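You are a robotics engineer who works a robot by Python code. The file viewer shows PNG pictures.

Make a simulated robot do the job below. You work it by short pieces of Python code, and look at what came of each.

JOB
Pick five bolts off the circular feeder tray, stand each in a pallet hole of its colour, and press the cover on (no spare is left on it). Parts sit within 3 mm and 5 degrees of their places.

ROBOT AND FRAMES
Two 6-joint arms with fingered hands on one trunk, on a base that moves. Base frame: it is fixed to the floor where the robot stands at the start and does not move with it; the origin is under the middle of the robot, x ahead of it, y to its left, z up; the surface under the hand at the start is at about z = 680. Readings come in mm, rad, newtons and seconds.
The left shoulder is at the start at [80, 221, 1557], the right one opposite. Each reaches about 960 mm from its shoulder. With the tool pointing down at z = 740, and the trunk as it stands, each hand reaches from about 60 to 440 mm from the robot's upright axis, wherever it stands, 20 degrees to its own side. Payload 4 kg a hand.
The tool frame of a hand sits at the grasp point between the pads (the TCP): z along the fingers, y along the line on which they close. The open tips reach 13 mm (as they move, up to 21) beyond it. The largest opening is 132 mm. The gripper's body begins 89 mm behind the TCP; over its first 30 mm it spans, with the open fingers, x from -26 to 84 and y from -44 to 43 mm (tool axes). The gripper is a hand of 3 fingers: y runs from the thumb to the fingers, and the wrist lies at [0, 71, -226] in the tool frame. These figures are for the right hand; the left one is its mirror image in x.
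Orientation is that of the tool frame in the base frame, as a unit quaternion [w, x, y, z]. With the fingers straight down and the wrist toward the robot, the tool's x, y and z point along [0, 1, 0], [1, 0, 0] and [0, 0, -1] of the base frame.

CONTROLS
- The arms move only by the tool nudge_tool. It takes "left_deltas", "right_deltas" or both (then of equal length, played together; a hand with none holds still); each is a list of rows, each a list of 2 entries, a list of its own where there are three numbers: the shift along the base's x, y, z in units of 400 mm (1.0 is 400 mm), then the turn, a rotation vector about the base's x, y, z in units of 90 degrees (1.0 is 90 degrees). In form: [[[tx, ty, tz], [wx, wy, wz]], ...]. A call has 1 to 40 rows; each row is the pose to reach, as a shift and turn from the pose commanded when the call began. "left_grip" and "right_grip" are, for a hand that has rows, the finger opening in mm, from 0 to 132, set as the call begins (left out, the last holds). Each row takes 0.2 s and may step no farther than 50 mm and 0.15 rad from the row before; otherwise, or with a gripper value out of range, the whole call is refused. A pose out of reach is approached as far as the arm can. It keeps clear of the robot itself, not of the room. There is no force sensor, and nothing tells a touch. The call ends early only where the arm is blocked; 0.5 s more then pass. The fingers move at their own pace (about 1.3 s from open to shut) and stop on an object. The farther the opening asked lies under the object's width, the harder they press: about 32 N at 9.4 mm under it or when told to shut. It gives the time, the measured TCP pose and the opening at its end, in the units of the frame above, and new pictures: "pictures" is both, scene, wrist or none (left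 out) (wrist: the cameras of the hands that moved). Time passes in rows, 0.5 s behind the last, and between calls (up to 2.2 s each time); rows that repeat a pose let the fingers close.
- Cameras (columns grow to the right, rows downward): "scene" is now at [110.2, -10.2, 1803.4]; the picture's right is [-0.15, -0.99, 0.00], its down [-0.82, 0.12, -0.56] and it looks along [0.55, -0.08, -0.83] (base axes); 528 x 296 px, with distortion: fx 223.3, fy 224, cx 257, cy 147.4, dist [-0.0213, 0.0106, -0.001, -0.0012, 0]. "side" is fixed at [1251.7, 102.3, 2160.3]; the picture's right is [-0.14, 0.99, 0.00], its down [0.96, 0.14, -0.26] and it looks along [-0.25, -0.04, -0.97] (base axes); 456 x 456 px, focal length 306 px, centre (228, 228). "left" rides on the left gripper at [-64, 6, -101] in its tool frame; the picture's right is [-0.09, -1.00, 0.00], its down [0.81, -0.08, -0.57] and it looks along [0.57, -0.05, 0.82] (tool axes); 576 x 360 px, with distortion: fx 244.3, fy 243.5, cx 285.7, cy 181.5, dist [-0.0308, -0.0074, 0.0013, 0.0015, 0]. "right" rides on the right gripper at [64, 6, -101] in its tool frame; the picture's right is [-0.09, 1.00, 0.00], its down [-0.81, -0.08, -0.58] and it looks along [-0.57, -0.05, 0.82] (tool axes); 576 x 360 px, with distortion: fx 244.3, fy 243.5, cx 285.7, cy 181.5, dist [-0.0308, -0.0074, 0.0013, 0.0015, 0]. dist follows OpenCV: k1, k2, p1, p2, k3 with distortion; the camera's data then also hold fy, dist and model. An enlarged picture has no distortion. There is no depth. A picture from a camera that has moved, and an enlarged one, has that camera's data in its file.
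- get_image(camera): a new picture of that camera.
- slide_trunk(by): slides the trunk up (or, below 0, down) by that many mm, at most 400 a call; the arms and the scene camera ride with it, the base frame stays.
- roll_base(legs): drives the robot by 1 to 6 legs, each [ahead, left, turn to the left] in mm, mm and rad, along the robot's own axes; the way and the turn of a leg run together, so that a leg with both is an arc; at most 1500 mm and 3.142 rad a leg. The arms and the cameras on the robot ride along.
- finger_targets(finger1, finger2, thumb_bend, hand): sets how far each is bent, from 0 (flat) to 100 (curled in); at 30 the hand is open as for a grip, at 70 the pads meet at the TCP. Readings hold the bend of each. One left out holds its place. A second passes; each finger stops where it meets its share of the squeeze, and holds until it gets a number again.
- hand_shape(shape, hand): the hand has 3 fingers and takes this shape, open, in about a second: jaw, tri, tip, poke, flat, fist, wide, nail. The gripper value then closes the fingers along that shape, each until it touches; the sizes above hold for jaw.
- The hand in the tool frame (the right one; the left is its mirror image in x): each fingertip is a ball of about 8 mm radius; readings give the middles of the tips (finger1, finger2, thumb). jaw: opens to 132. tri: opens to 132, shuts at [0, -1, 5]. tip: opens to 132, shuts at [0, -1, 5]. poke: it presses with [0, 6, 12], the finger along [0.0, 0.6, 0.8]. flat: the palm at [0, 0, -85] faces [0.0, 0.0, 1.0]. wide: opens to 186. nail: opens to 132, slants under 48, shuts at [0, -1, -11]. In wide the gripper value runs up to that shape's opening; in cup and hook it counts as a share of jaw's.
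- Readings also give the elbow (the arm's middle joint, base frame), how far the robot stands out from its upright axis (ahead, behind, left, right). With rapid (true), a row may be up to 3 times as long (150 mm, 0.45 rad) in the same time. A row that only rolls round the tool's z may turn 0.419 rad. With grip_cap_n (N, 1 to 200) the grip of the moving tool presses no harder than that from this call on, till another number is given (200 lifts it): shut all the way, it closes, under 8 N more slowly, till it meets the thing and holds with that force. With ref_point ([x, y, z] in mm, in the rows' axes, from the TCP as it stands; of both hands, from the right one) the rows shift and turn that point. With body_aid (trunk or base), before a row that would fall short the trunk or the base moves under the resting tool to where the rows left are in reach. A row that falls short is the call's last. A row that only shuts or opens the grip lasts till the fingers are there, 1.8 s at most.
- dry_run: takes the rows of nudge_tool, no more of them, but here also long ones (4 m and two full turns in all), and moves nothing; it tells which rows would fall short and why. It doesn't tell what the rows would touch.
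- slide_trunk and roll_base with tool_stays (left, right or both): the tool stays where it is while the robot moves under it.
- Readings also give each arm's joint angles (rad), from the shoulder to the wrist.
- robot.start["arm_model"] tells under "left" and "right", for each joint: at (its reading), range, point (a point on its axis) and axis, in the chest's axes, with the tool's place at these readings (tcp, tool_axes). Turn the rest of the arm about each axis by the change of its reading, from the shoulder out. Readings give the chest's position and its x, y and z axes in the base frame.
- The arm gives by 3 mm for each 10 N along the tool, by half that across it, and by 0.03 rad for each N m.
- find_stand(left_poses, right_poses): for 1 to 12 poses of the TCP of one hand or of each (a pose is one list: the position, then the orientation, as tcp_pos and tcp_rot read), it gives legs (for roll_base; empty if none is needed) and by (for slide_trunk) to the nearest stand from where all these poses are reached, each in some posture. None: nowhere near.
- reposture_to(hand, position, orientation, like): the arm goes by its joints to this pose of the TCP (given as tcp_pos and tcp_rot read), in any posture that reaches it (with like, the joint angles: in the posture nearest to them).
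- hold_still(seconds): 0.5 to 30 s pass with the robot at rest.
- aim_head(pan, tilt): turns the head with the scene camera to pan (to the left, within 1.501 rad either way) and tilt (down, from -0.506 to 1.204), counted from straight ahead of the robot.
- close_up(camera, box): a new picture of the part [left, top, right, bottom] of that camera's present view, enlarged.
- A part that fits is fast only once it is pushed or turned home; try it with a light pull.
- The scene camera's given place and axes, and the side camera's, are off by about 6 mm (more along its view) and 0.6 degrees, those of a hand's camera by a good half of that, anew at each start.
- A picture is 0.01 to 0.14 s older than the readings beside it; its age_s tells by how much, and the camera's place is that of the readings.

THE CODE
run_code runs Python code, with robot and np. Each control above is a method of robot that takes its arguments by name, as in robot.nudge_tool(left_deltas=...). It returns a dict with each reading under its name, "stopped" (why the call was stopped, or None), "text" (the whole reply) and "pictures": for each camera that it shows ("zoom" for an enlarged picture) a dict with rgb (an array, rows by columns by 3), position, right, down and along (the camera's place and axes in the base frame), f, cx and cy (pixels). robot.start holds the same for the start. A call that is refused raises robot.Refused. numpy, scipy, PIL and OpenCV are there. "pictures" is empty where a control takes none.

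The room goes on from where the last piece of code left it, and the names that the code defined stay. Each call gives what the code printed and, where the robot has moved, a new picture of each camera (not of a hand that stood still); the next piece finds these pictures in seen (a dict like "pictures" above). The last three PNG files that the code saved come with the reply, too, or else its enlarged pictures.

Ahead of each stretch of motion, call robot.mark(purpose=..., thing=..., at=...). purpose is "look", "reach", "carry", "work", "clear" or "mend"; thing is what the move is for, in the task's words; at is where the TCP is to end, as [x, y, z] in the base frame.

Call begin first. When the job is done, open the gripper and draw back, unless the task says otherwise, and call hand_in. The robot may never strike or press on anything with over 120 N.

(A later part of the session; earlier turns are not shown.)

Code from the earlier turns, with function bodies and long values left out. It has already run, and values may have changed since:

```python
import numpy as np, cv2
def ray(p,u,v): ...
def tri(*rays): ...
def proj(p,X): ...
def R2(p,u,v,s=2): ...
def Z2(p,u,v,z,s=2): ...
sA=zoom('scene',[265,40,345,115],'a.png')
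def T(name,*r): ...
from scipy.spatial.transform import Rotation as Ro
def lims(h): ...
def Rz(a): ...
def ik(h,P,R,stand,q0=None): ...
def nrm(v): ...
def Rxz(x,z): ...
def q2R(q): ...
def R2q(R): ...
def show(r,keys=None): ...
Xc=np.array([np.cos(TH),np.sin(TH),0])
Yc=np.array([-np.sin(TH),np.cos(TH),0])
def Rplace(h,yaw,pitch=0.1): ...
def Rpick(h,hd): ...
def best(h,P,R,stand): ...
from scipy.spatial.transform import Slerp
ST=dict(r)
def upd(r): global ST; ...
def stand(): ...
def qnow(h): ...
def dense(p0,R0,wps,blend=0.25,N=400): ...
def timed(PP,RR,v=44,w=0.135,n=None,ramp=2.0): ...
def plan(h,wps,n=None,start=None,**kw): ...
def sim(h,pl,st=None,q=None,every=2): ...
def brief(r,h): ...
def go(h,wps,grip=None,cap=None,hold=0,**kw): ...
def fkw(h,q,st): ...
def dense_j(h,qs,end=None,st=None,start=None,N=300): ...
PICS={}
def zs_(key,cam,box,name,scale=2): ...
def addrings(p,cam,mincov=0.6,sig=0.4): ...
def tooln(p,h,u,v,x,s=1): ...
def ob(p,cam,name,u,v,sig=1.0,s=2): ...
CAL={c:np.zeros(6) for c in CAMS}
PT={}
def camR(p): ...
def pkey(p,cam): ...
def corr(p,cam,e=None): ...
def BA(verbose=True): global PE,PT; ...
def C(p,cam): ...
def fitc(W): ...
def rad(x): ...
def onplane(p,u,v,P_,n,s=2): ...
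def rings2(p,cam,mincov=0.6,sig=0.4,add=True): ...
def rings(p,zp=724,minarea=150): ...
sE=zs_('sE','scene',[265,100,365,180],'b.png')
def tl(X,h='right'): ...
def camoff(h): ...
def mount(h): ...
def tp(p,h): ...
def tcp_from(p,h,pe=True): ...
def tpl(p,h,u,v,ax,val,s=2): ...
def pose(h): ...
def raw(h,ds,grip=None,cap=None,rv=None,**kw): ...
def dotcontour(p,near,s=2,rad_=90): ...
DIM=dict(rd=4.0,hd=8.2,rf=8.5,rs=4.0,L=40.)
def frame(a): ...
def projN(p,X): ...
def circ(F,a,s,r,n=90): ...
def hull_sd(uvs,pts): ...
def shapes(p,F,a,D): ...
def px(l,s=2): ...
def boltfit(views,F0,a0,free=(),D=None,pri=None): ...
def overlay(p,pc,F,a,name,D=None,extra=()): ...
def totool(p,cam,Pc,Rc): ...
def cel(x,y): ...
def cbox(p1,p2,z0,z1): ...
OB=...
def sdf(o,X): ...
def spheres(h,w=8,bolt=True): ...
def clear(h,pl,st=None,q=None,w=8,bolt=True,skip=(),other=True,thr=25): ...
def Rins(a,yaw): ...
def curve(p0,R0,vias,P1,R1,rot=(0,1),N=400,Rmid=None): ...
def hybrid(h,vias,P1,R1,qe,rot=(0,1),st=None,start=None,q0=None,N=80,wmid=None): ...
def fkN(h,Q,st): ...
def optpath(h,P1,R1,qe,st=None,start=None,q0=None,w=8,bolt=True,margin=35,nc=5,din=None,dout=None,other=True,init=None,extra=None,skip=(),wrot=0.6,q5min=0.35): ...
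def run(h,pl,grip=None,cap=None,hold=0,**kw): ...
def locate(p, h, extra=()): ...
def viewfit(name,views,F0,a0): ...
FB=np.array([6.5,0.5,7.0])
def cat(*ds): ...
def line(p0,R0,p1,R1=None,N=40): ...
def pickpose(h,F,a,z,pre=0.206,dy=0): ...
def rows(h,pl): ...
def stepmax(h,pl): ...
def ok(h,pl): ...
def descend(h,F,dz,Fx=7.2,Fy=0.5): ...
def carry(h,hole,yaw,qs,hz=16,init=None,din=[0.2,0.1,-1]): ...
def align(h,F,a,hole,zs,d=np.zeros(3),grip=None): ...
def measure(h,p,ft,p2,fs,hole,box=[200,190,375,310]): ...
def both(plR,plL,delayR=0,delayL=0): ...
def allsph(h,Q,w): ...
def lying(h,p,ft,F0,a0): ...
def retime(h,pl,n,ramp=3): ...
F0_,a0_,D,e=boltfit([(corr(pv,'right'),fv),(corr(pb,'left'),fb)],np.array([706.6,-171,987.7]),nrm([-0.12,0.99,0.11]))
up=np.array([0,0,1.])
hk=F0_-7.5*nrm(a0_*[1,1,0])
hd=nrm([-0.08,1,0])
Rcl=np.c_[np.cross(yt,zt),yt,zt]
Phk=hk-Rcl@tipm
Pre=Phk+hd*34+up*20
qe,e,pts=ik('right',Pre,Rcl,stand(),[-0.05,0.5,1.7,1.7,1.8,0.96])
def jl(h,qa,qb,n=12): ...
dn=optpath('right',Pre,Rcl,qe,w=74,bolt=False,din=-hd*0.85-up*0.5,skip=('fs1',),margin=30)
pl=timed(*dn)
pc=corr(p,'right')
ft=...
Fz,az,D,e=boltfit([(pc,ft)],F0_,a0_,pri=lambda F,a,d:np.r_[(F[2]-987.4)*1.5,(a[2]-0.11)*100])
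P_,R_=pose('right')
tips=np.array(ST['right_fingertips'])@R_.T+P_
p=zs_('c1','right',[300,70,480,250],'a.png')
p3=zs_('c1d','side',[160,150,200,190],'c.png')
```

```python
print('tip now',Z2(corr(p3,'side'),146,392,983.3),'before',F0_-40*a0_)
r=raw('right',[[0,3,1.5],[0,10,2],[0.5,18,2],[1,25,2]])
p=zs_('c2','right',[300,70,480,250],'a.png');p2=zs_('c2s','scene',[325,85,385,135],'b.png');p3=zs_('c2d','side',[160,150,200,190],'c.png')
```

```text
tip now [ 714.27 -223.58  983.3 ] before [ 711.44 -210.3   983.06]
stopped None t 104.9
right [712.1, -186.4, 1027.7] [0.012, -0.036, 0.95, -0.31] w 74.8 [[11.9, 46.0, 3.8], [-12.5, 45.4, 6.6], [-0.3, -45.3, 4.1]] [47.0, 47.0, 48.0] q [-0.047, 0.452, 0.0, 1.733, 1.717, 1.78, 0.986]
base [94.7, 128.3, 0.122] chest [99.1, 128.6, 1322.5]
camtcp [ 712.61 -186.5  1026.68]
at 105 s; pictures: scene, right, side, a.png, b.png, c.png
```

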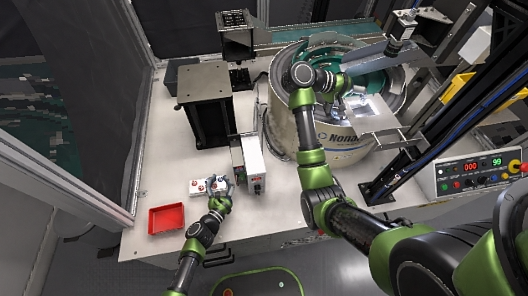

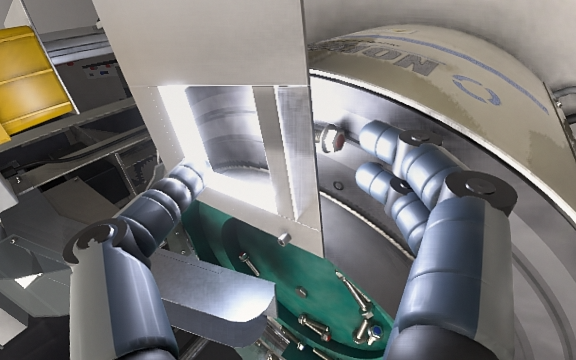

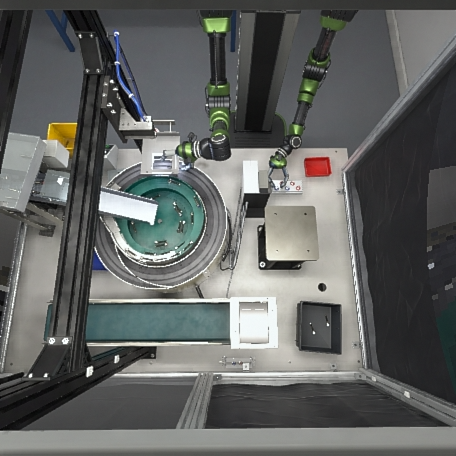

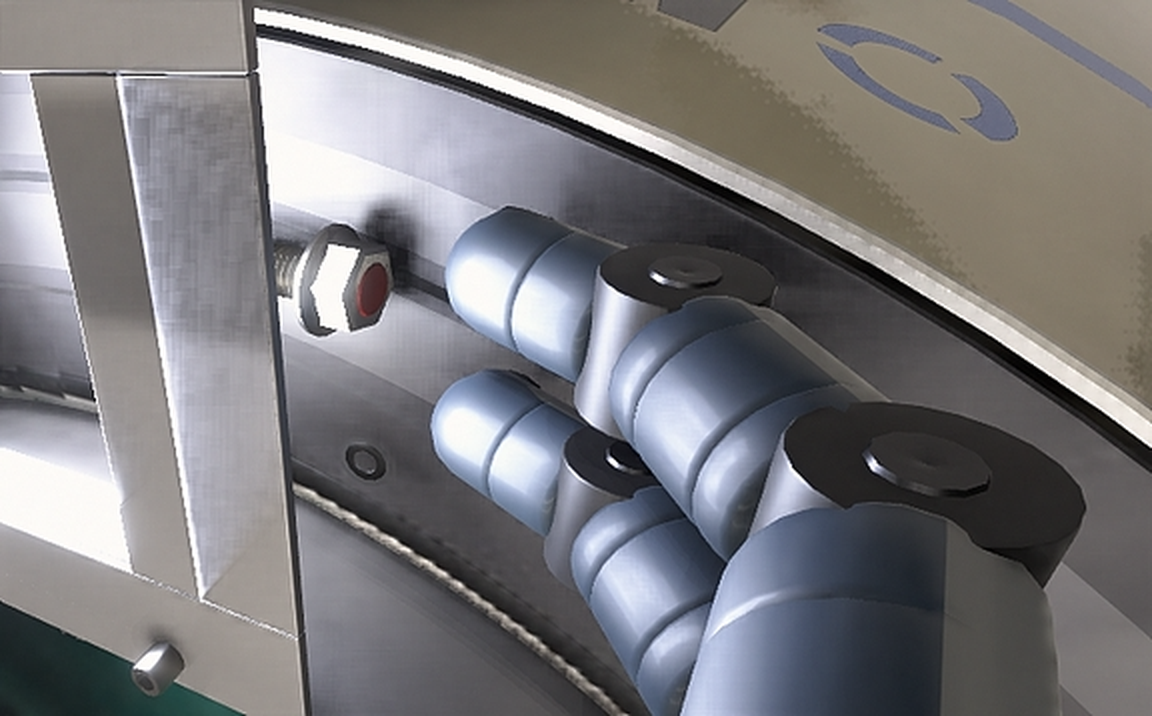

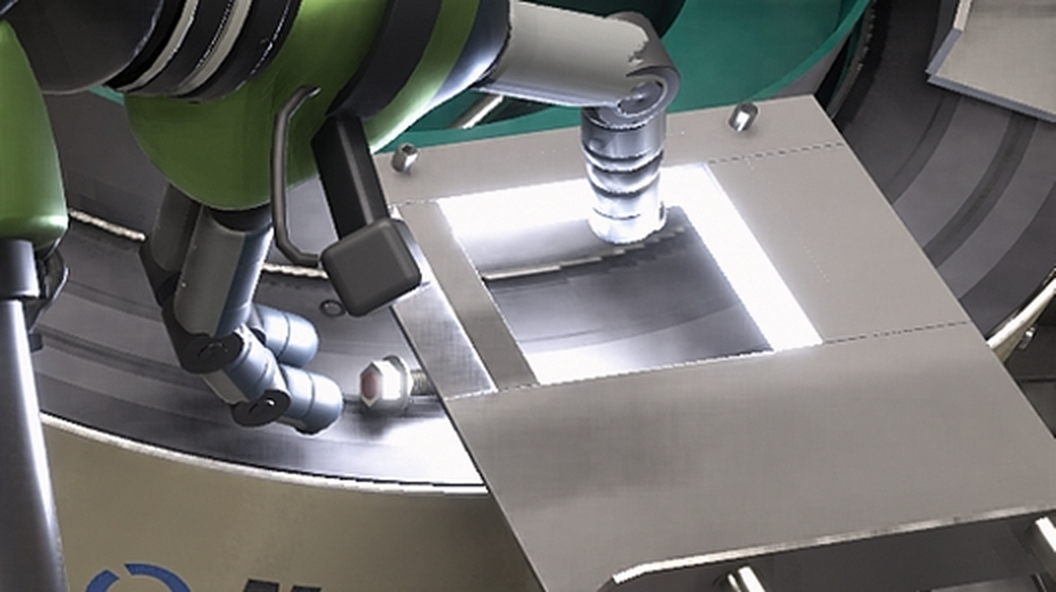

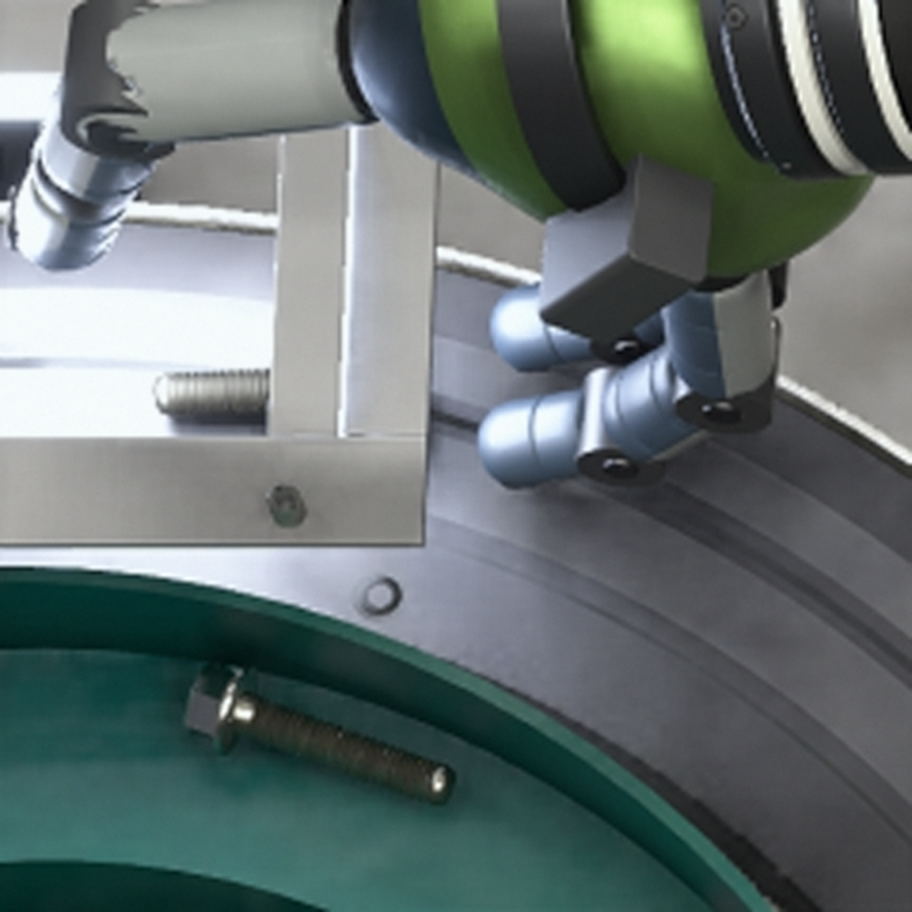

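```python
p3c=corr(p3,'side');p2c=corr(p2,'scene');pc=corr(p,'right')
ob(p,'right','rs1',365,461);ob(p3,'side','rs1',381,597);ob(p3,'side','fc',424,545);ob(p2,'scene','rs1',333,308)
print('lens',tri(R2(corr(sA,'scene'),410,430),R2(corr(sE,'scene'),840,126)))
print('win top, right-far',Z2(p3c,270,436,1028.2),Z2(pc,133,574,1028.2),Z2(p2c,441,201,1028.2))
print('win top, right-near',Z2(pc,32,75,1028.2),Z2(p2c,538,384,1028.2))
print('win top, left-far',Z2(p2c,707,164,1028.2),'left-near',Z2(p2c,822,343,1028.2))
print('win bottom left-far',Z2(p2c,682,207,1011.9),'left-near',Z2(p2c,770,350,1011.9))
ft=dict(dot=dotcontour(p,(372,289))[::5],fl=px([(340,224),(320,336),(297,290)]),sh=px([(282,251),(282,294)]))
fs=dict(sh=px([(175,373),(260,370),(175,413),(260,412),(153,393)]))
F0_,a0_,D,e=boltfit([(pc,ft),(p3c,fs)],np.array([708,-182,987.3]),nrm([-0.12,0.99,0.11]),pri=lambda F,a,d:np.r_[(a[2]-0.11)*100]);t0_=F0_-40*a0_;print(F0_,a0_,t0_,e,rad(F0_),rad(t0_))
sM=zs_('sM','scene',[375,5,435,65],'a.png')
```

```text
lens (array([ 706.98, -226.34, 1223.29]), [0.77, 0.77])
win top, right-far [ 740.12 -187.9  1028.2 ] [ 743.37 -189.43 1028.2 ] [ 739.33 -189.23 1028.2 ]
win top, right-near [ 673.47 -199.11 1028.2 ] [ 670.38 -196.86 1028.2 ]
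win top, left-far [ 750.64 -268.26 1028.2 ] left-near [ 681.66 -277.09 1028.2 ]
win bottom left-far [ 750.21 -267.61 1011.9 ] left-near [ 694.27 -274.34 1011.9 ]
[ 710.14 -181.66  988.98] [-0.13  0.99  0.1 ] [ 715.21 -221.12  984.82] 0.6384924295884622 (238.5, 172.8) (231.7, 182.3)
at 105 s; pictures: a.png
```

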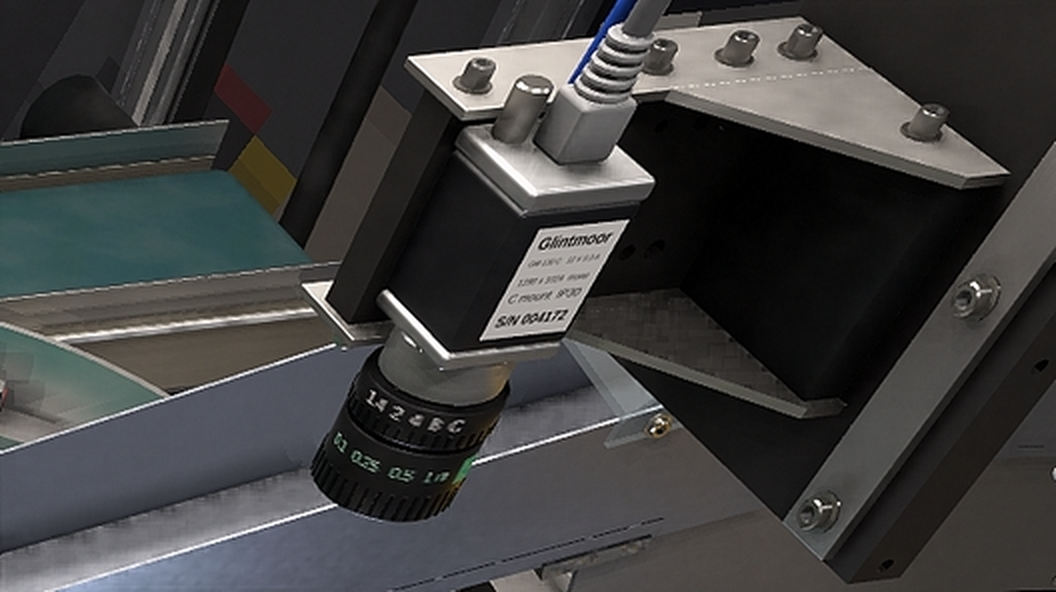

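```python
import inspect
from PIL import Image
pr=robot.get_image(camera='right')['pictures']['right'];Image.fromarray(pr['rgb']).resize((1152,720),Image.LANCZOS).save('r.png')
ps=robot.get_image(camera='scene')['pictures']['scene'];Image.fromarray(ps['rgb']).resize((1056,592),Image.LANCZOS).save('s.png')
pd=robot.get_image(camera='side')['pictures']['side'];Image.fromarray(pd['rgb']).resize((912,912),Image.LANCZOS).save('d.png')
print({k:v for k,v in ST.items() if k not in('pictures','text')})
print(OB)
```

```text
{'stopped': None, 'time_s': 104.9, 'left_tcp_pos': [622.5, 271.9, 738.3], 'left_tcp_rot': [0.664, 0.009, 0.744, 0.074], 'left_grip_width': 23.9, 'left_shape': 'jaw', 'left_bend': [63.0, 63.0, 62.0], 'left_fingertips': [[-11.8, 18.8, 5.1], [11.7, 20.1, 7.1], [0.6, -19.6, 3.8]], 'left_joint angles': [-0.276, -0.234, 0.0, 1.372, 2.065, -0.506, -0.656], 'left_elbow': [99.8, 368.2, 948.8], 'right_tcp_pos': [712.1, -186.4, 1027.7], 'right_tcp_rot': [0.012, -0.036, 0.95, -0.31], 'right_grip_width': 74.8, 'right_shape': 'jaw', 'right_bend': [47.0, 47.0, 48.0], 'right_fingertips': [[11.9, 46.0, 3.8], [-12.5, 45.4, 6.6], [-0.3, -45.3, 4.1]], 'right_joint angles': [-0.047, 0.452, 0.0, 1.733, 1.717, 1.78, 0.986], 'right_elbow': [400.7, -47.5, 1000.5], 'trunk travel left (down, up)': [-574.0, 266.0], 'robot x, y, heading': [94.7, 128.3, 0.122], 'stands out': [637.0, 290.0, 309.0, 439.0], 'chest position': [99.1, 128.6, 1322.5], 'chest axes': [[0.9925, 0.1218, -0.002], [-0.1218, 0.9926, 0.0], [0.002, 0.0003, 1.0]], 'head pan, tilt': [-0.147, 0.972], "left joints allow a turn about the tool's z of": [0.349, -0.698], "right joints allow a turn about the tool's z of": [0.349, -1.745]}
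{'table': ('b', array([  420, -1300,     0]), array([1900,  620,  681])), 'white': ('b', array([560,  -5, 680]), array([760,  72, 880])), 'grey': ('b', array([628,  50, 680]), array([760, 120, 855])), 'ped': ('b', array([821.05,  88.9 , 680.  ]), array([1078.67,  299.33,  990.  ])), 'bin': ('b', array([491.8 , 328.26, 680.  ]), array([583.45, 466.61, 721.  ])), 'pallet': ('b', array([615.36, 161.96, 680.  ]), array([677.04, 309.67, 715.5 ])), 'feeder': ('c', array([ 944, -210]), 276, 979.5), 'bowl': ('c', array([ 944, -210]), 182, 1019.5), 'frame': ('b', array([ 565. , -400. , 1025.5]), array([ 726.45, -263.74, 1029.  ])), 'fbrk': ('b', array([ 517.59, -413.85, 1015.  ]), array([ 558.72, -264.46, 1085.  ])), 'icam': ('b', array([ 658.26, -456.88, 1190.  ]), array([ 717.21, -304.92, 1400.  ])), 'post': ('b', array([ 449.29, -502.93,  680.  ]), array([ 545.9 , -387.99, 2100.  ])), 'lpost': ('b', array([533.73, 514.19, 680.  ]), array([ 585.39,  557.26, 2100.  ])), 'lwall': ('b', array([545, 505, 680]), array([1900,  620, 2100])), 'h5': ('c', array([612.96, 379.08]), 9, np.float64(734.4275418027343)), 'h3': ('c', array([620.58, 325.72]), 9, np.float64(734.4269440814463)), 'h4': ('c', array([591.09, 348.72]), 9, np.float64(734.4360693197304)), 'gplate': ('b', array([742, -10, 680]), array([765, 132, 882])), 'cable': ('c', array([591, 199]), 7, 808), 'gconn': ('b', array([610,  70, 700]), array([630, 112, 815])), 'h1': ('c', array([629.36, 273.15]), 9, np.float64(733.1472662072528)), 'bar': ('b', array([ 625.15, -380.  , 1011.9 ]), array([ 717.03, -281.87, 1029.  ])), 'fs1': ('c', array([ 754.39, -181.88]), 4, 1034)}
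at 105 s; pictures: r.png, s.png, d.png
```

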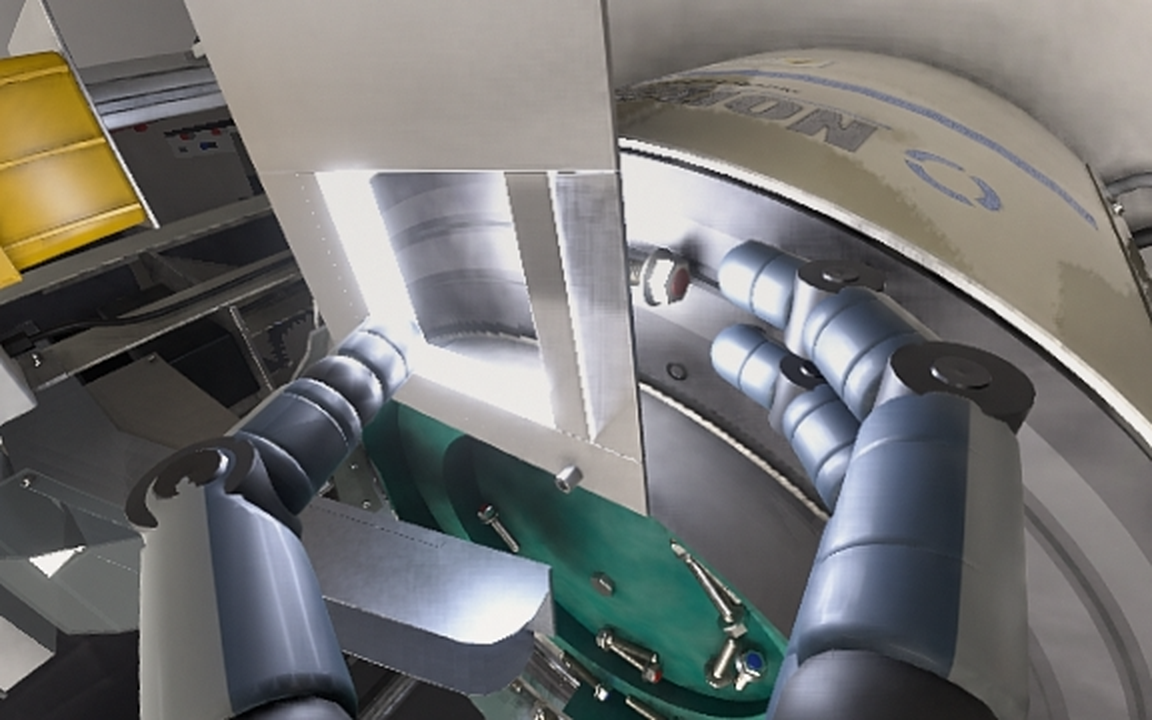

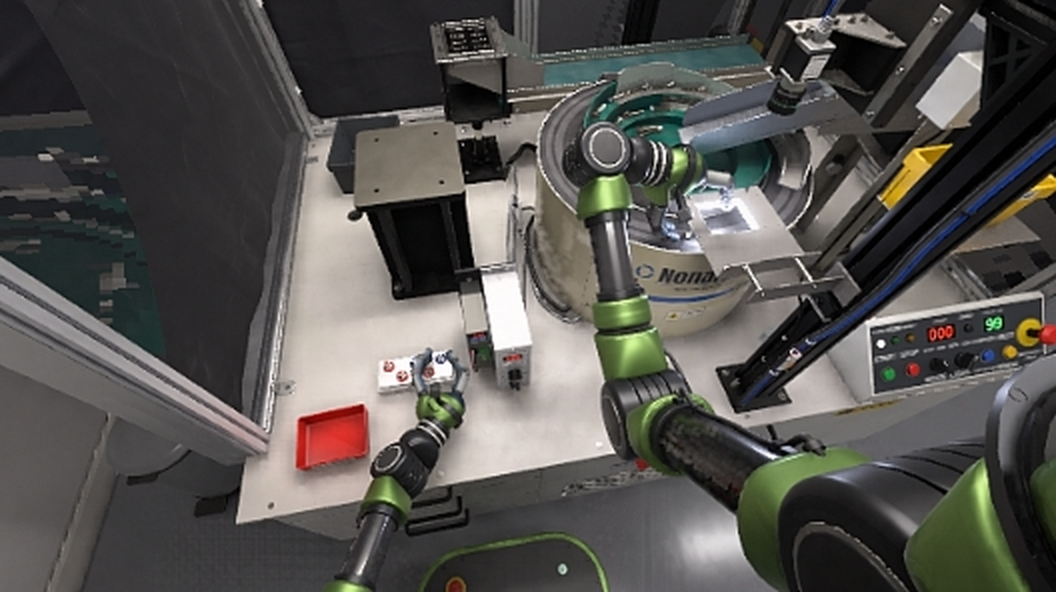

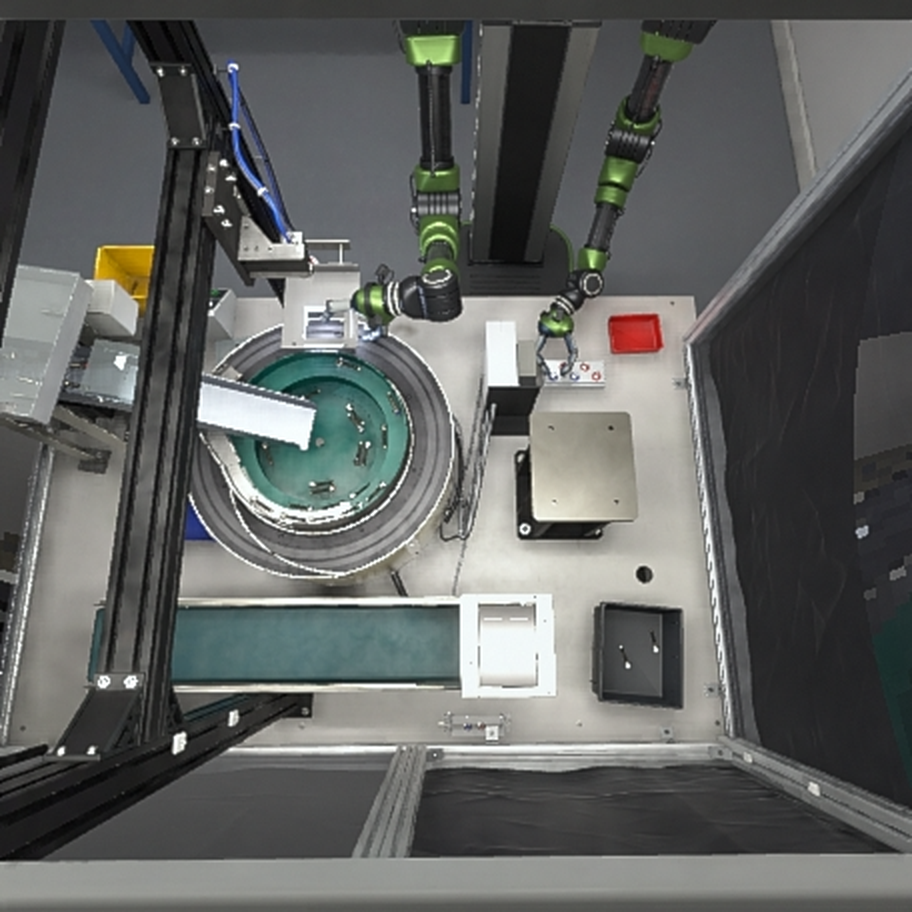

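```python
p=zs_('w1','right',[140,70,380,260],'a.png');p2=zs_('w2','side',[135,135,205,185],'b.png');p3=zs_('w3','scene',[315,80,395,135],'c.png')
print(p['rgb'].shape,p2['rgb'].shape,p3['rgb'].shape)
print(pose('right'),Xc,Yc,DIM,FB)
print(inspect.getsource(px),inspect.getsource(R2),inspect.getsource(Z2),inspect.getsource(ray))
```

```text
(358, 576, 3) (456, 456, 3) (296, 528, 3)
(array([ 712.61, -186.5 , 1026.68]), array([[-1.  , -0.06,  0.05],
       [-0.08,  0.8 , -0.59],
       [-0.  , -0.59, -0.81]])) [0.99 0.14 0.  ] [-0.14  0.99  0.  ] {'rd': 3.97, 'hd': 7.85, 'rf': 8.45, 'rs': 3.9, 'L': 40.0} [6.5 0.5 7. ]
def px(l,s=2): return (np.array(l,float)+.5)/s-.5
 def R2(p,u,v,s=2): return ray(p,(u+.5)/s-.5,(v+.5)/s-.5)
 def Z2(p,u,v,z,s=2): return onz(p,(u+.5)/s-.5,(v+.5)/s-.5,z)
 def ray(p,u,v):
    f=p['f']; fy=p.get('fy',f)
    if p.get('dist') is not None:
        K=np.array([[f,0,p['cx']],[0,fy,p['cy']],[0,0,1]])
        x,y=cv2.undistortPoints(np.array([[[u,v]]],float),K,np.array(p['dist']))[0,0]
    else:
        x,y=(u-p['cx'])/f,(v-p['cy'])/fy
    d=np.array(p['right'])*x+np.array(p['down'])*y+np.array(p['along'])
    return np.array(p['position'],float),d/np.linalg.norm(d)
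at 105 s; pictures: a.png, b.png, c.png
```

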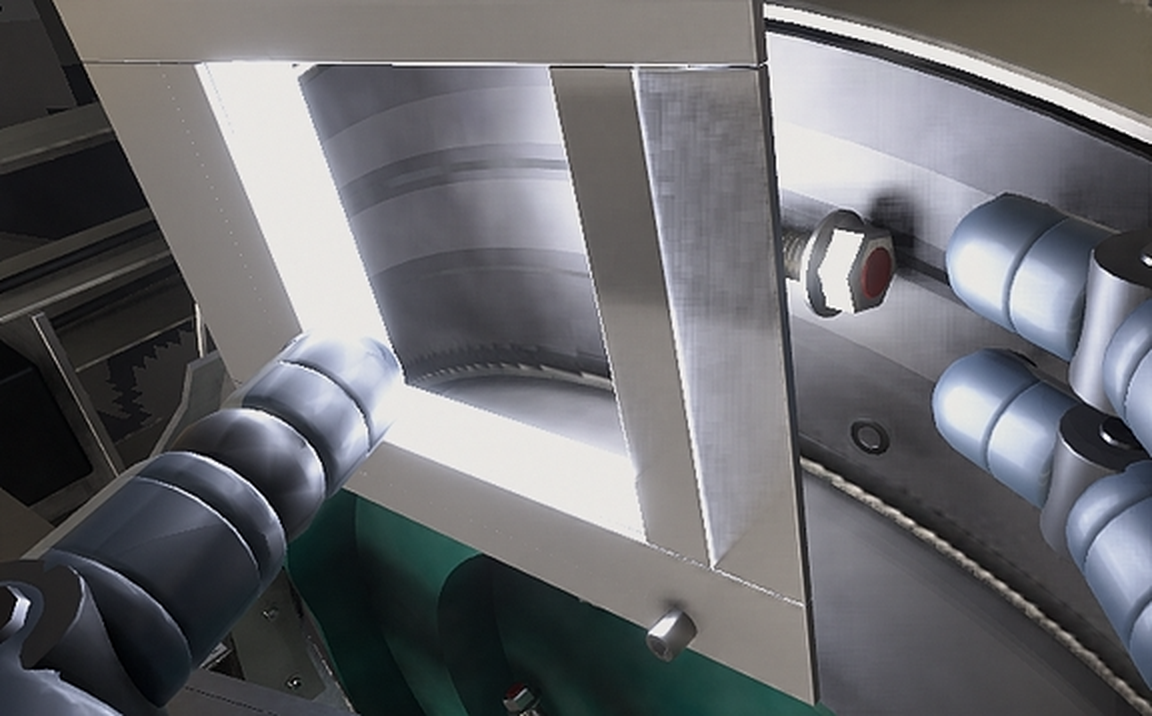

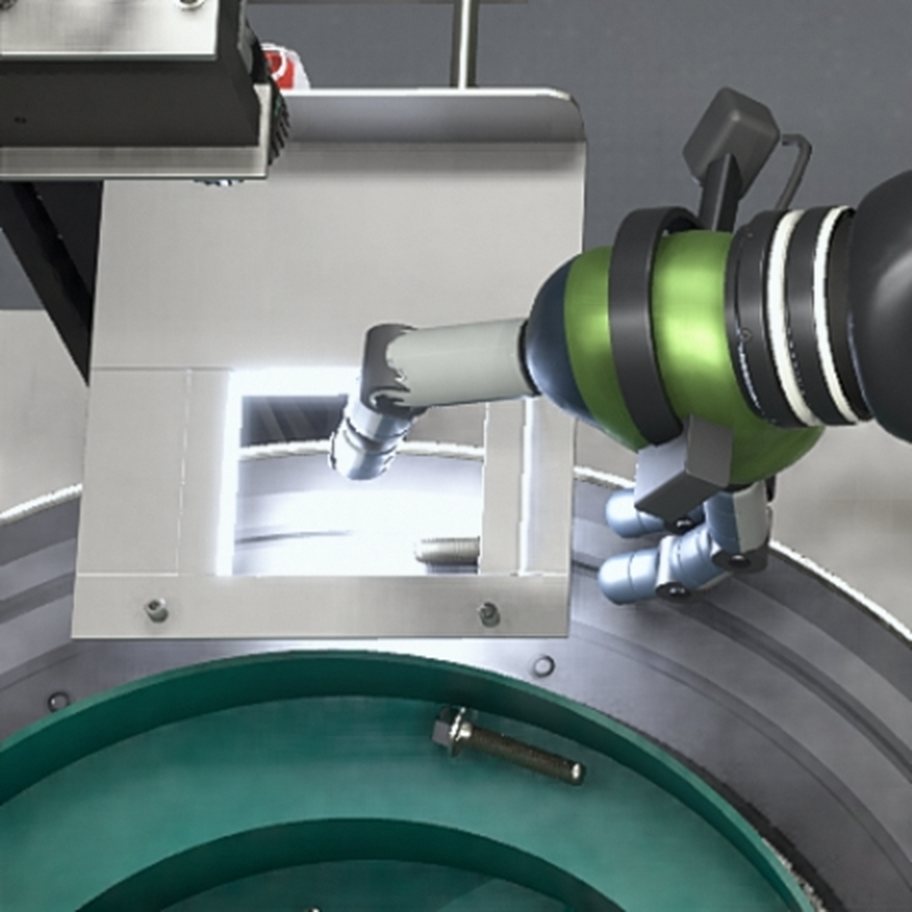

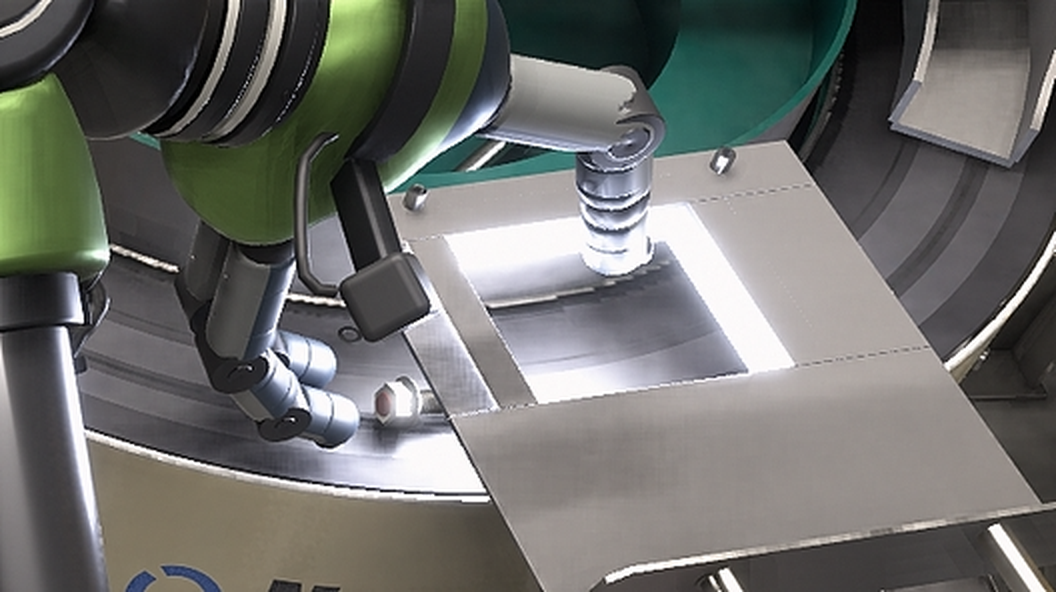

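```python
a=corr(PICS['w1'],'right',CAL['right']);b=corr(PICS['w2'],'side',CAL['side']);c=corr(PICS['w3'],'scene',CAL['scene'])
for nm,rs in dict(near_p=[R2(a,550,66),R2(c,537,403)],far_p=[R2(a,648,542),R2(b,480,574),R2(c,443,235)],near_m=[R2(a,198,63),R2(b,228,370),R2(c,795,364)],far_m=[R2(b,218,574),R2(c,692,203)],corner=[R2(a,816,702),R2(b,567,637)],e1=[R2(a,766,65),R2(c,448,415)],dot=[R2(a,876,272),R2(c,384,404)],scr=[R2(a,664,645),R2(b,490,617),R2(c,418,193)]).items():
    print(nm,*tri(*rs))
print('tip from side',Z2(b,417,551,983.5),Z2(b,478,552,985))
ftB=dict(dot=dotcontour(PICS['w1'],(876,272))[::6],fl=px([(845,210),(825,218),(810,240),(803,265),(805,292),(815,312),(832,318)]),sh=px([(783,233),(783,279)]))
fsB=dict(sh=px([(425,539),(445,538),(470,537),(425,563),(445,565),(470,566),(415,551)]))
F,ax,D,e=boltfit([(a,ftB),(b,fsB)],np.array([710,-181.7,987.7]),nrm([-.13,.99,.11]));print(F,ax,e,F-40*ax)
F,ax,D,e=boltfit([(a,ftB),(b,fsB)],F,ax,pri=lambda F,a,d:np.r_[(F[2]-987.7)*2,(a[2]-0.11)*100]);print(F,ax,e,F-40*ax)
```

```text
near_p [ 673.08 -199.25 1026.67] [1.19, 1.19]
far_p [ 740.17 -187.7  1029.36] [0.67, 0.1, 0.7]
near_m [ 683.27 -277.85 1028.53] [1.31, 0.85, 0.81]
far_m [ 750.61 -268.25 1028.39] [0.61, 0.61]
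corner [ 757.11 -157.96 1029.05] [0.31, 0.31]
e1 [ 669.85 -172.21 1025.23] [0.56, 0.56]
dot [ 715.15 -178.5   978.93] [0.13, 0.13]
scr [ 755.26 -181.8  1033.47] [1.18, 0.86, 1.24]
tip from side [ 714.37 -221.02  983.5 ] [ 712.73 -201.24  985.  ]
[ 710.39 -181.83  988.58] [-0.14  0.99  0.08] 0.5888034493987374 [ 716.02 -221.31  985.5 ]
[ 710.51 -181.91  988.26] [-0.13  0.99  0.1 ] 0.6485214615122226 [ 715.57 -221.38  984.22]
at 105 s; pictures: none, as the robot has not moved
```

```python
def C2W(X,Y,z): return X*Xc+Y*Yc+np.array([0,0,z])
def W2C(P): P=np.array(P,float);return np.array([P@Xc,P@Yc,P[2]])
Bx=lambda a,b:('b',np.array(a,float),np.array(b,float))
OB_full=dict(OB)
FR=dict(fr_p=Bx([565,-292.3,1025.5],[726.5,-264,1029]),fr_pb=Bx([625,-292.3,1011.9],[717,-281.9,1029]),fr_m=Bx([565,-400,1011.9],[726.5,-372.4,1029]),fr_n=Bx([565,-400,1011.9],[637.8,-281.9,1029]),fr_f=Bx([705.9,-400,1011.9],[726.5,-281.9,1029]))
def fing(w,t=None,fy=None):
    k=(w-8)/2;kt=k if t is None else -t-13;kf=k if fy is None else fy-12;L=[]
    def dens(pts):
        pts=np.array(pts,float);return [pts[i]+(pts[i+1]-pts[i])*u for i in range(len(pts)-1) for u in np.linspace(0,1,6)]
    for x,dz in((12,-1),(-12,1.7)): L+=dens([(x,12+kf,5+dz,8),(x,29+.75*kf,-13,10),(x,38+.55*kf,-30,10),(x,46+.35*kf,-46,13)])
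    L+=dens([(0,-13-kt,4.2,8),(0,-28-.75*kt,-12,10),(0,-38-.55*kt,-29,10.5),(0,-47-.35*kt,-45,13)])
    return np.array(L)
def fclear(P,R,L):
    X=L[:,:3]@R.T+P;return {k:round(float((sdf(o,X)-L[:,3]).min()),1) for k,o in FR.items()}
print(W2C(F),W2C(F-40*ax))
F0_=F.copy();a0_=ax.copy()
p0,R0=pose('right')
ay=nrm([ax[0],ax[1],0]);Rv=np.c_[np.cross(ay,[0,0,-1]),ay,[0,0,-1]]
mid=F+ay*(7.85+6.2-47.5)/2;mid[2]=995;print('mid',mid,W2C(mid))
P1=mid+[0,0,8]
fm=np.array([0,45,5.])
u=np.linspace(0,1,60);RR=Slerp([0,1],Ro.from_matrix([R0,Rv]))(u)
A=p0+R0@fm;B=P1+Rv@fm
PP=A+(B-A)*u[:,None]-RR.apply(fm)+np.sin(np.pi*u)[:,None]*np.array([0,0,3])
pl=timed(PP,RR,w=0.11);
for p,R in zip(pl[0],pl[1].as_matrix()): print(W2C(p).round(1),fclear(p,R,fing(74)),fclear(p,R,fing(66)))
print(fclear(mid,Rv,fing(66)),fclear(mid,Rv,fing(45)))
OB['icam']=Bx([658,-457,1212],[717,-305,1400])
Q=clear('right',pl,w=66,bolt=False,skip=('frame','bar'),thr=50);ok('right',pl)
```

```text
[ 677.33 -281.31  988.26] [ 676.72 -321.1   984.22]
mid [ 712.64 -198.5   995.  ] [ 677.08 -298.03  995.  ]
[ 678.7 -287.  1026.3] {'fr_p': 22.0, 'fr_pb': 24.0, 'fr_m': 41.6, 'fr_n': 35.2, 'fr_f': 26.6} {'fr_p': 18.7, 'fr_pb': 20.0, 'fr_m': 43.7, 'fr_n': 34.4, 'fr_f': 23.1}
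[ 678.4 -289.2 1024.8] {'fr_p': 20.2, 'fr_pb': 23.5, 'fr_m': 36.1, 'fr_n': 33.2, 'fr_f': 25.6} {'fr_p': 17.0, 'fr_pb': 19.5, 'fr_m': 38.8, 'fr_n': 32.7, 'fr_f': 22.8}
[ 678.1 -291.9 1022.3] {'fr_p': 18.1, 'fr_pb': 23.1, 'fr_m': 29.8, 'fr_n': 31.0, 'fr_f': 23.1} {'fr_p': 14.9, 'fr_pb': 19.1, 'fr_m': 33.0, 'fr_n': 30.9, 'fr_f': 22.5}
[ 677.8 -294.1 1018.8] {'fr_p': 16.3, 'fr_pb': 23.0, 'fr_m': 24.7, 'fr_n': 29.9, 'fr_f': 21.7} {'fr_p': 13.2, 'fr_pb': 19.1, 'fr_m': 27.7, 'fr_n': 30.0, 'fr_f': 21.5}
[ 677.5 -295.9 1014.3] {'fr_p': 14.8, 'fr_pb': 23.3, 'fr_m': 18.6, 'fr_n': 28.9, 'fr_f': 20.6} {'fr_p': 11.8, 'fr_pb': 19.4, 'fr_m': 21.2, 'fr_n': 28.9, 'fr_f': 20.4}
[ 677.3 -297.2 1008.9] {'fr_p': 12.9, 'fr_pb': 23.5, 'fr_m': 13.5, 'fr_n': 28.2, 'fr_f': 19.7} {'fr_p': 10.1, 'fr_pb': 19.7, 'fr_m': 16.1, 'fr_n': 28.3, 'fr_f': 19.6}
[ 677.1 -297.9 1004.5] {'fr_p': 11.3, 'fr_pb': 23.7, 'fr_m': 9.5, 'fr_n': 28.1, 'fr_f': 19.4} {'fr_p': 8.6, 'fr_pb': 20.0, 'fr_m': 11.7, 'fr_n': 28.1, 'fr_f': 19.4}
[ 677.1 -298.  1003. ] {'fr_p': 10.7, 'fr_pb': 23.8, 'fr_m': 7.8, 'fr_n': 27.9, 'fr_f': 19.3} {'fr_p': 8.0, 'fr_pb': 20.2, 'fr_m': 9.7, 'fr_n': 27.9, 'fr_f': 19.2}
{'fr_p': 9.5, 'fr_pb': 23.4, 'fr_m': 7.0, 'fr_n': 26.7, 'fr_f': 18.0} {'fr_p': 3.5, 'fr_pb': 15.2, 'fr_m': 10.6, 'fr_n': 26.8, 'fr_f': 18.0}
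rows 8 ikerr 0.0 maxdq [0.05 0.02 0.02 0.11 0.04 0.03] qend [0.22 0.55 1.77 2.38 2.   0.9 ]
{'feeder': (10.5, 7, 0), 'bowl': (36.2, 7, 11), 'fbrk': (39.1, 7, 26), 'icam': (11.8, 7, 19), 'fs1': (29.6, 0, 5)}
every row is in reach
at 105 s; pictures: scene, side
```

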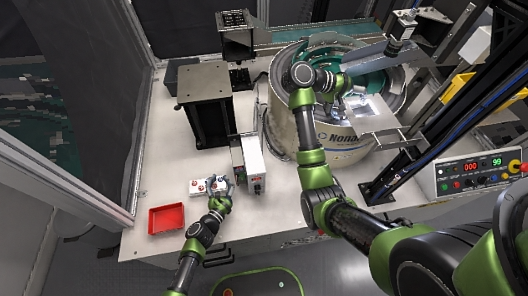

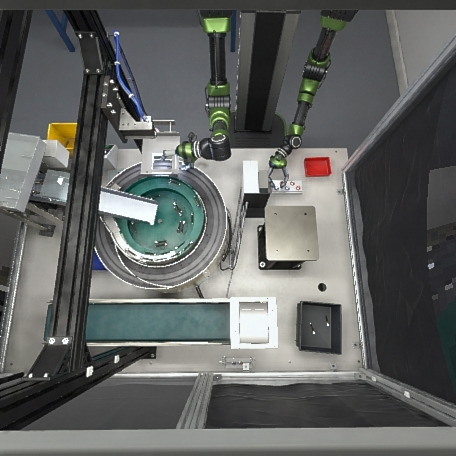

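```python
robot.mark(purpose='reach',thing='last red bolt under the light frame',at=mid.round(1).tolist())
n=42;pl=timed(PP[:n],RR[:n],w=0.11);print(len(pl[0]),W2C(pl[0][-1]),pl[1][-1].as_matrix()@np.array([0,-42,4.2])+pl[0][-1])
r=run('right',pl,grip=66)
p=zs_('w4','right',[150,80,400,250],'a.png');p2=zs_('w5','side',[135,135,205,185],'b.png');p3=zs_('w6','scene',[315,80,395,135],'c.png')
```

```text
7 [ 677.46 -296.18 1013.39] [ 717.48 -238.37 1017.33]
stopped None t 106.9
right [714.2, -196.9, 1012.8] [0.003, -0.057, 0.994, -0.097] w 65.3 [[11.8, 41.3, 5.3], [-12.1, 41.1, 5.0], [-0.2, -42.0, 4.5]] [50.0, 50.0, 50.0] q [0.131, 0.527, 0.0, 1.794, 2.164, 1.939, 0.89]
base [94.7, 128.3, 0.122] chest [99.2, 128.2, 1322.5]
camtcp [ 713.32 -197.58 1012.75] target [ 712.76 -196.61 1013.39]
at 107 s; pictures: scene, right, side, a.png, b.png, c.png
```

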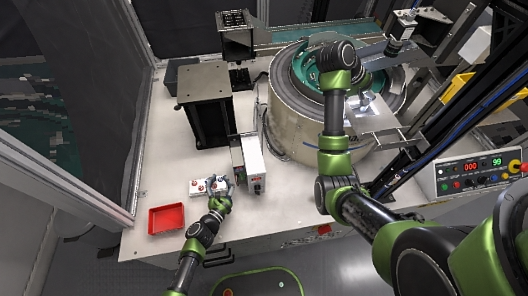

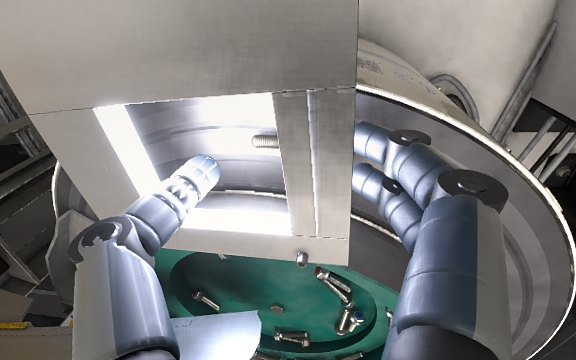

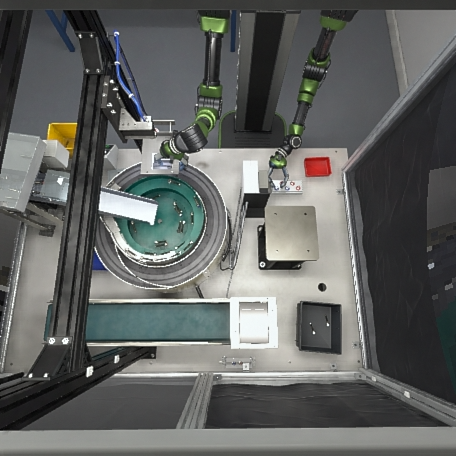

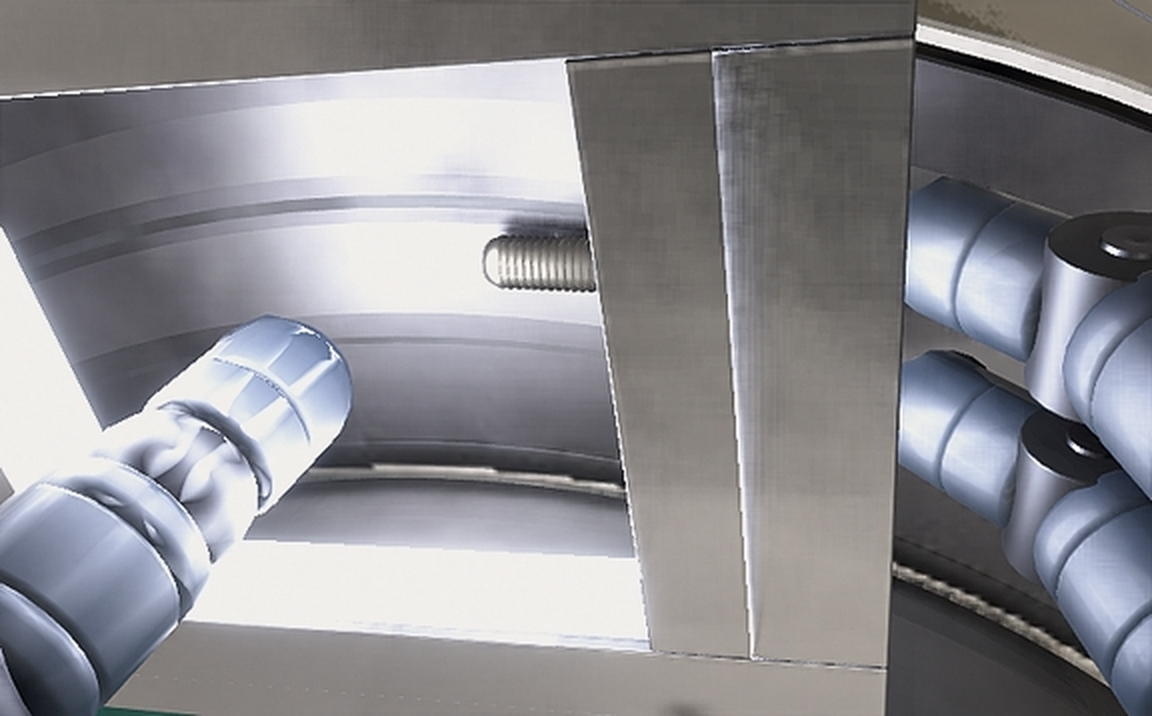

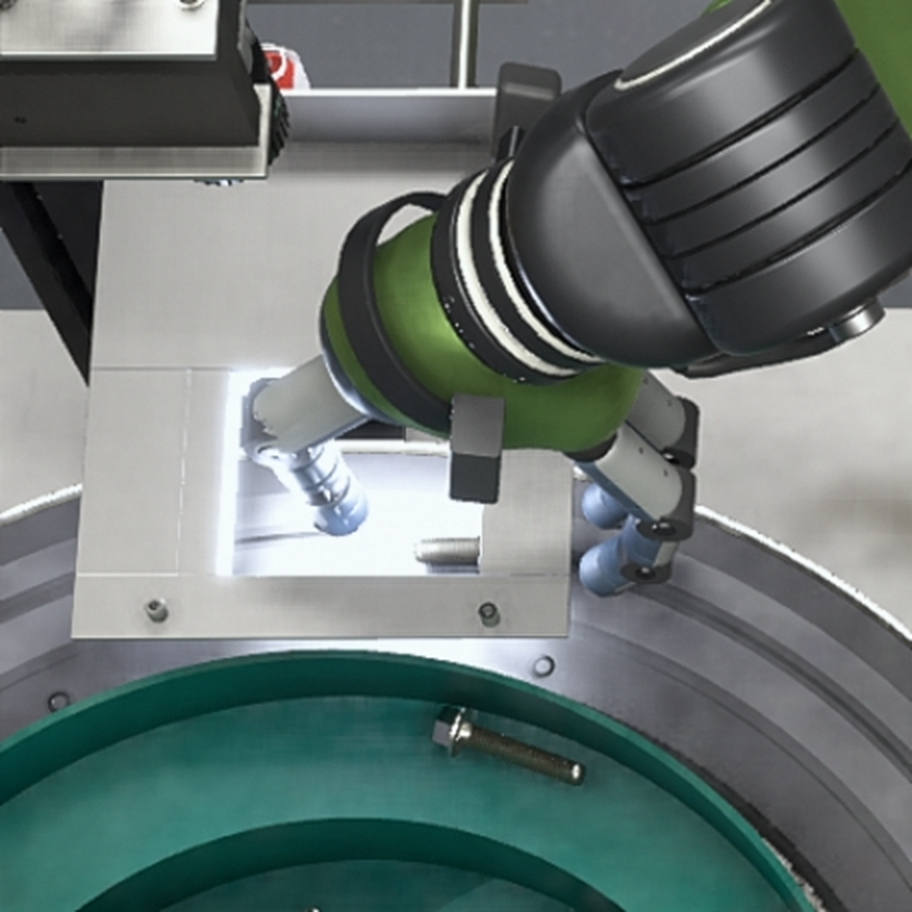

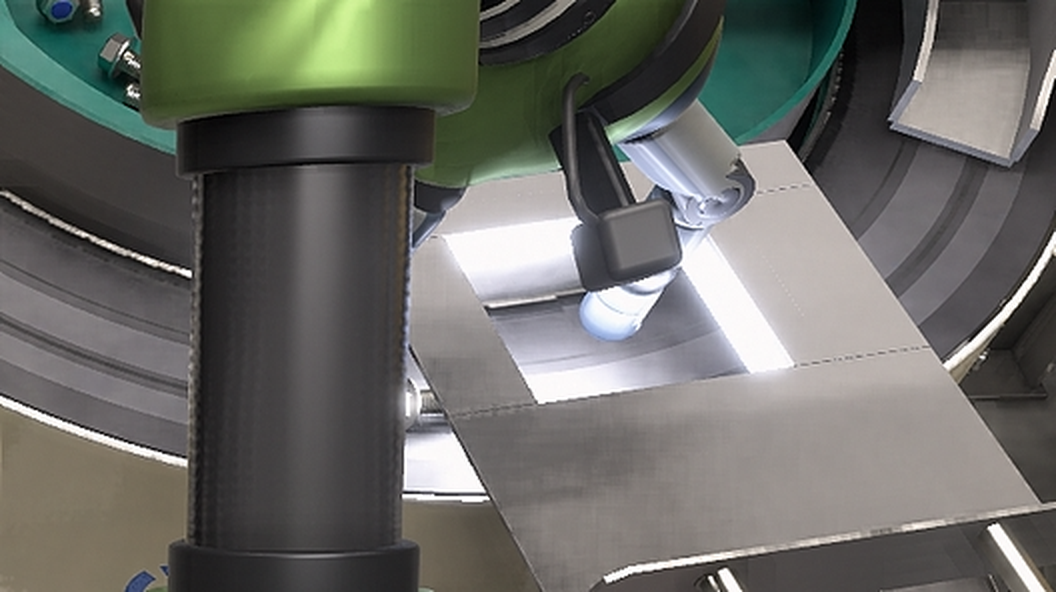

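```python
a2=corr(PICS['w4'],'right',CAL['right'])
print('tip pred px',(proj(a2,F0_-40*a0_)+.5)*2-.5,'on z',W2C(Z2(a2,492,262,983.7)),W2C(Z2(a2,585,263,985)))
print('tri with side',W2C(tri(R2(a2,492,262),R2(b,419,551))[0]))
print('win',W2C(Z2(a2,567,60,1028.2)),W2C(Z2(a2,652,651,1028.2)),W2C(Z2(a2,887,668,1028.2)),W2C(Z2(a2,916,36,1028.2)))
print('win tri',[W2C(tri(R2(a2,*u),R2(a,*v))[0]) for u,v in [((567,60),(550,66)),((652,651),(648,542)),((887,668),(803,603)),((916,36),(766,65))]])
```

```text
tip pred px [489.19 272.25] on z [ 675.35 -320.55  983.7 ] [ 675.21 -306.2   985.  ]
tri with side [ 675.46 -320.27  983.5 ]
win [ 636.34 -291.84 1028.2 ] [ 706.06 -292.04 1028.2 ] [ 706.2  -264.53 1028.2 ] [ 636.38 -264.29 1028.2 ]
win tri [array([ 636.84, -291.49, 1029.62]), array([ 706.13, -291.88, 1029.06]), array([ 705.31, -264.52, 1029.84]), array([ 636.99, -264.3 , 1028.56])]
at 107 s; pictures: none, as the robot has not moved
```

```python
ay=nrm(Yc+0.008*Xc);Rv=np.c_[np.cross(ay,[0,0,-1]),ay,[0,0,-1]]
mid=C2W(676.0,-297.6,994.8)
p0,R0=pose('right');pl=timed(*line(p0,R0,mid,Rv),n=5)
for p,R in zip(pl[0],pl[1].as_matrix()): print(W2C(p).round(1),fclear(p,R,fing(66)))
r=run('right',pl)
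print(W2C(pose('right')[0]))
p=zs_('w7','right',[150,80,400,250],'a.png');p2=zs_('w8','side',[135,135,205,185],'b.png')
```

```text
[ 677.7 -297.2 1011.2] {'fr_p': 11.1, 'fr_pb': 19.3, 'fr_m': 18.5, 'fr_n': 28.7, 'fr_f': 19.7}
[ 677.3 -297.3 1006.8] {'fr_p': 11.3, 'fr_pb': 20.8, 'fr_m': 16.5, 'fr_n': 28.3, 'fr_f': 19.6}
[ 676.6 -297.5 1000.8] {'fr_p': 11.0, 'fr_pb': 22.6, 'fr_m': 12.7, 'fr_n': 27.7, 'fr_f': 19.6}
[ 676.2 -297.6  996.3] {'fr_p': 10.3, 'fr_pb': 23.6, 'fr_m': 8.7, 'fr_n': 26.4, 'fr_f': 19.0}
[ 676.  -297.6  994.8] {'fr_p': 10.0, 'fr_pb': 23.8, 'fr_m': 7.3, 'fr_n': 26.0, 'fr_f': 18.7}
stopped None t 108.2
right [710.7, -199.7, 996.1] [0.001, -0.07, 0.998, 0.0] w 65.3 [[11.8, 41.3, 5.3], [-12.1, 41.1, 5.0], [-0.2, -42.0, 4.5]] [50.0, 50.0, 50.0] q [0.216, 0.529, 0.0, 1.792, 2.386, 1.993, 0.901]
base [94.7, 128.3, 0.122] chest [99.4, 128.1, 1322.5]
camtcp [ 709.86 -198.16  995.35] target [ 711.51 -198.22  994.8 ]
[ 674.37 -297.3   995.35]
at 108 s; pictures: scene, right, side, a.png, b.png
```

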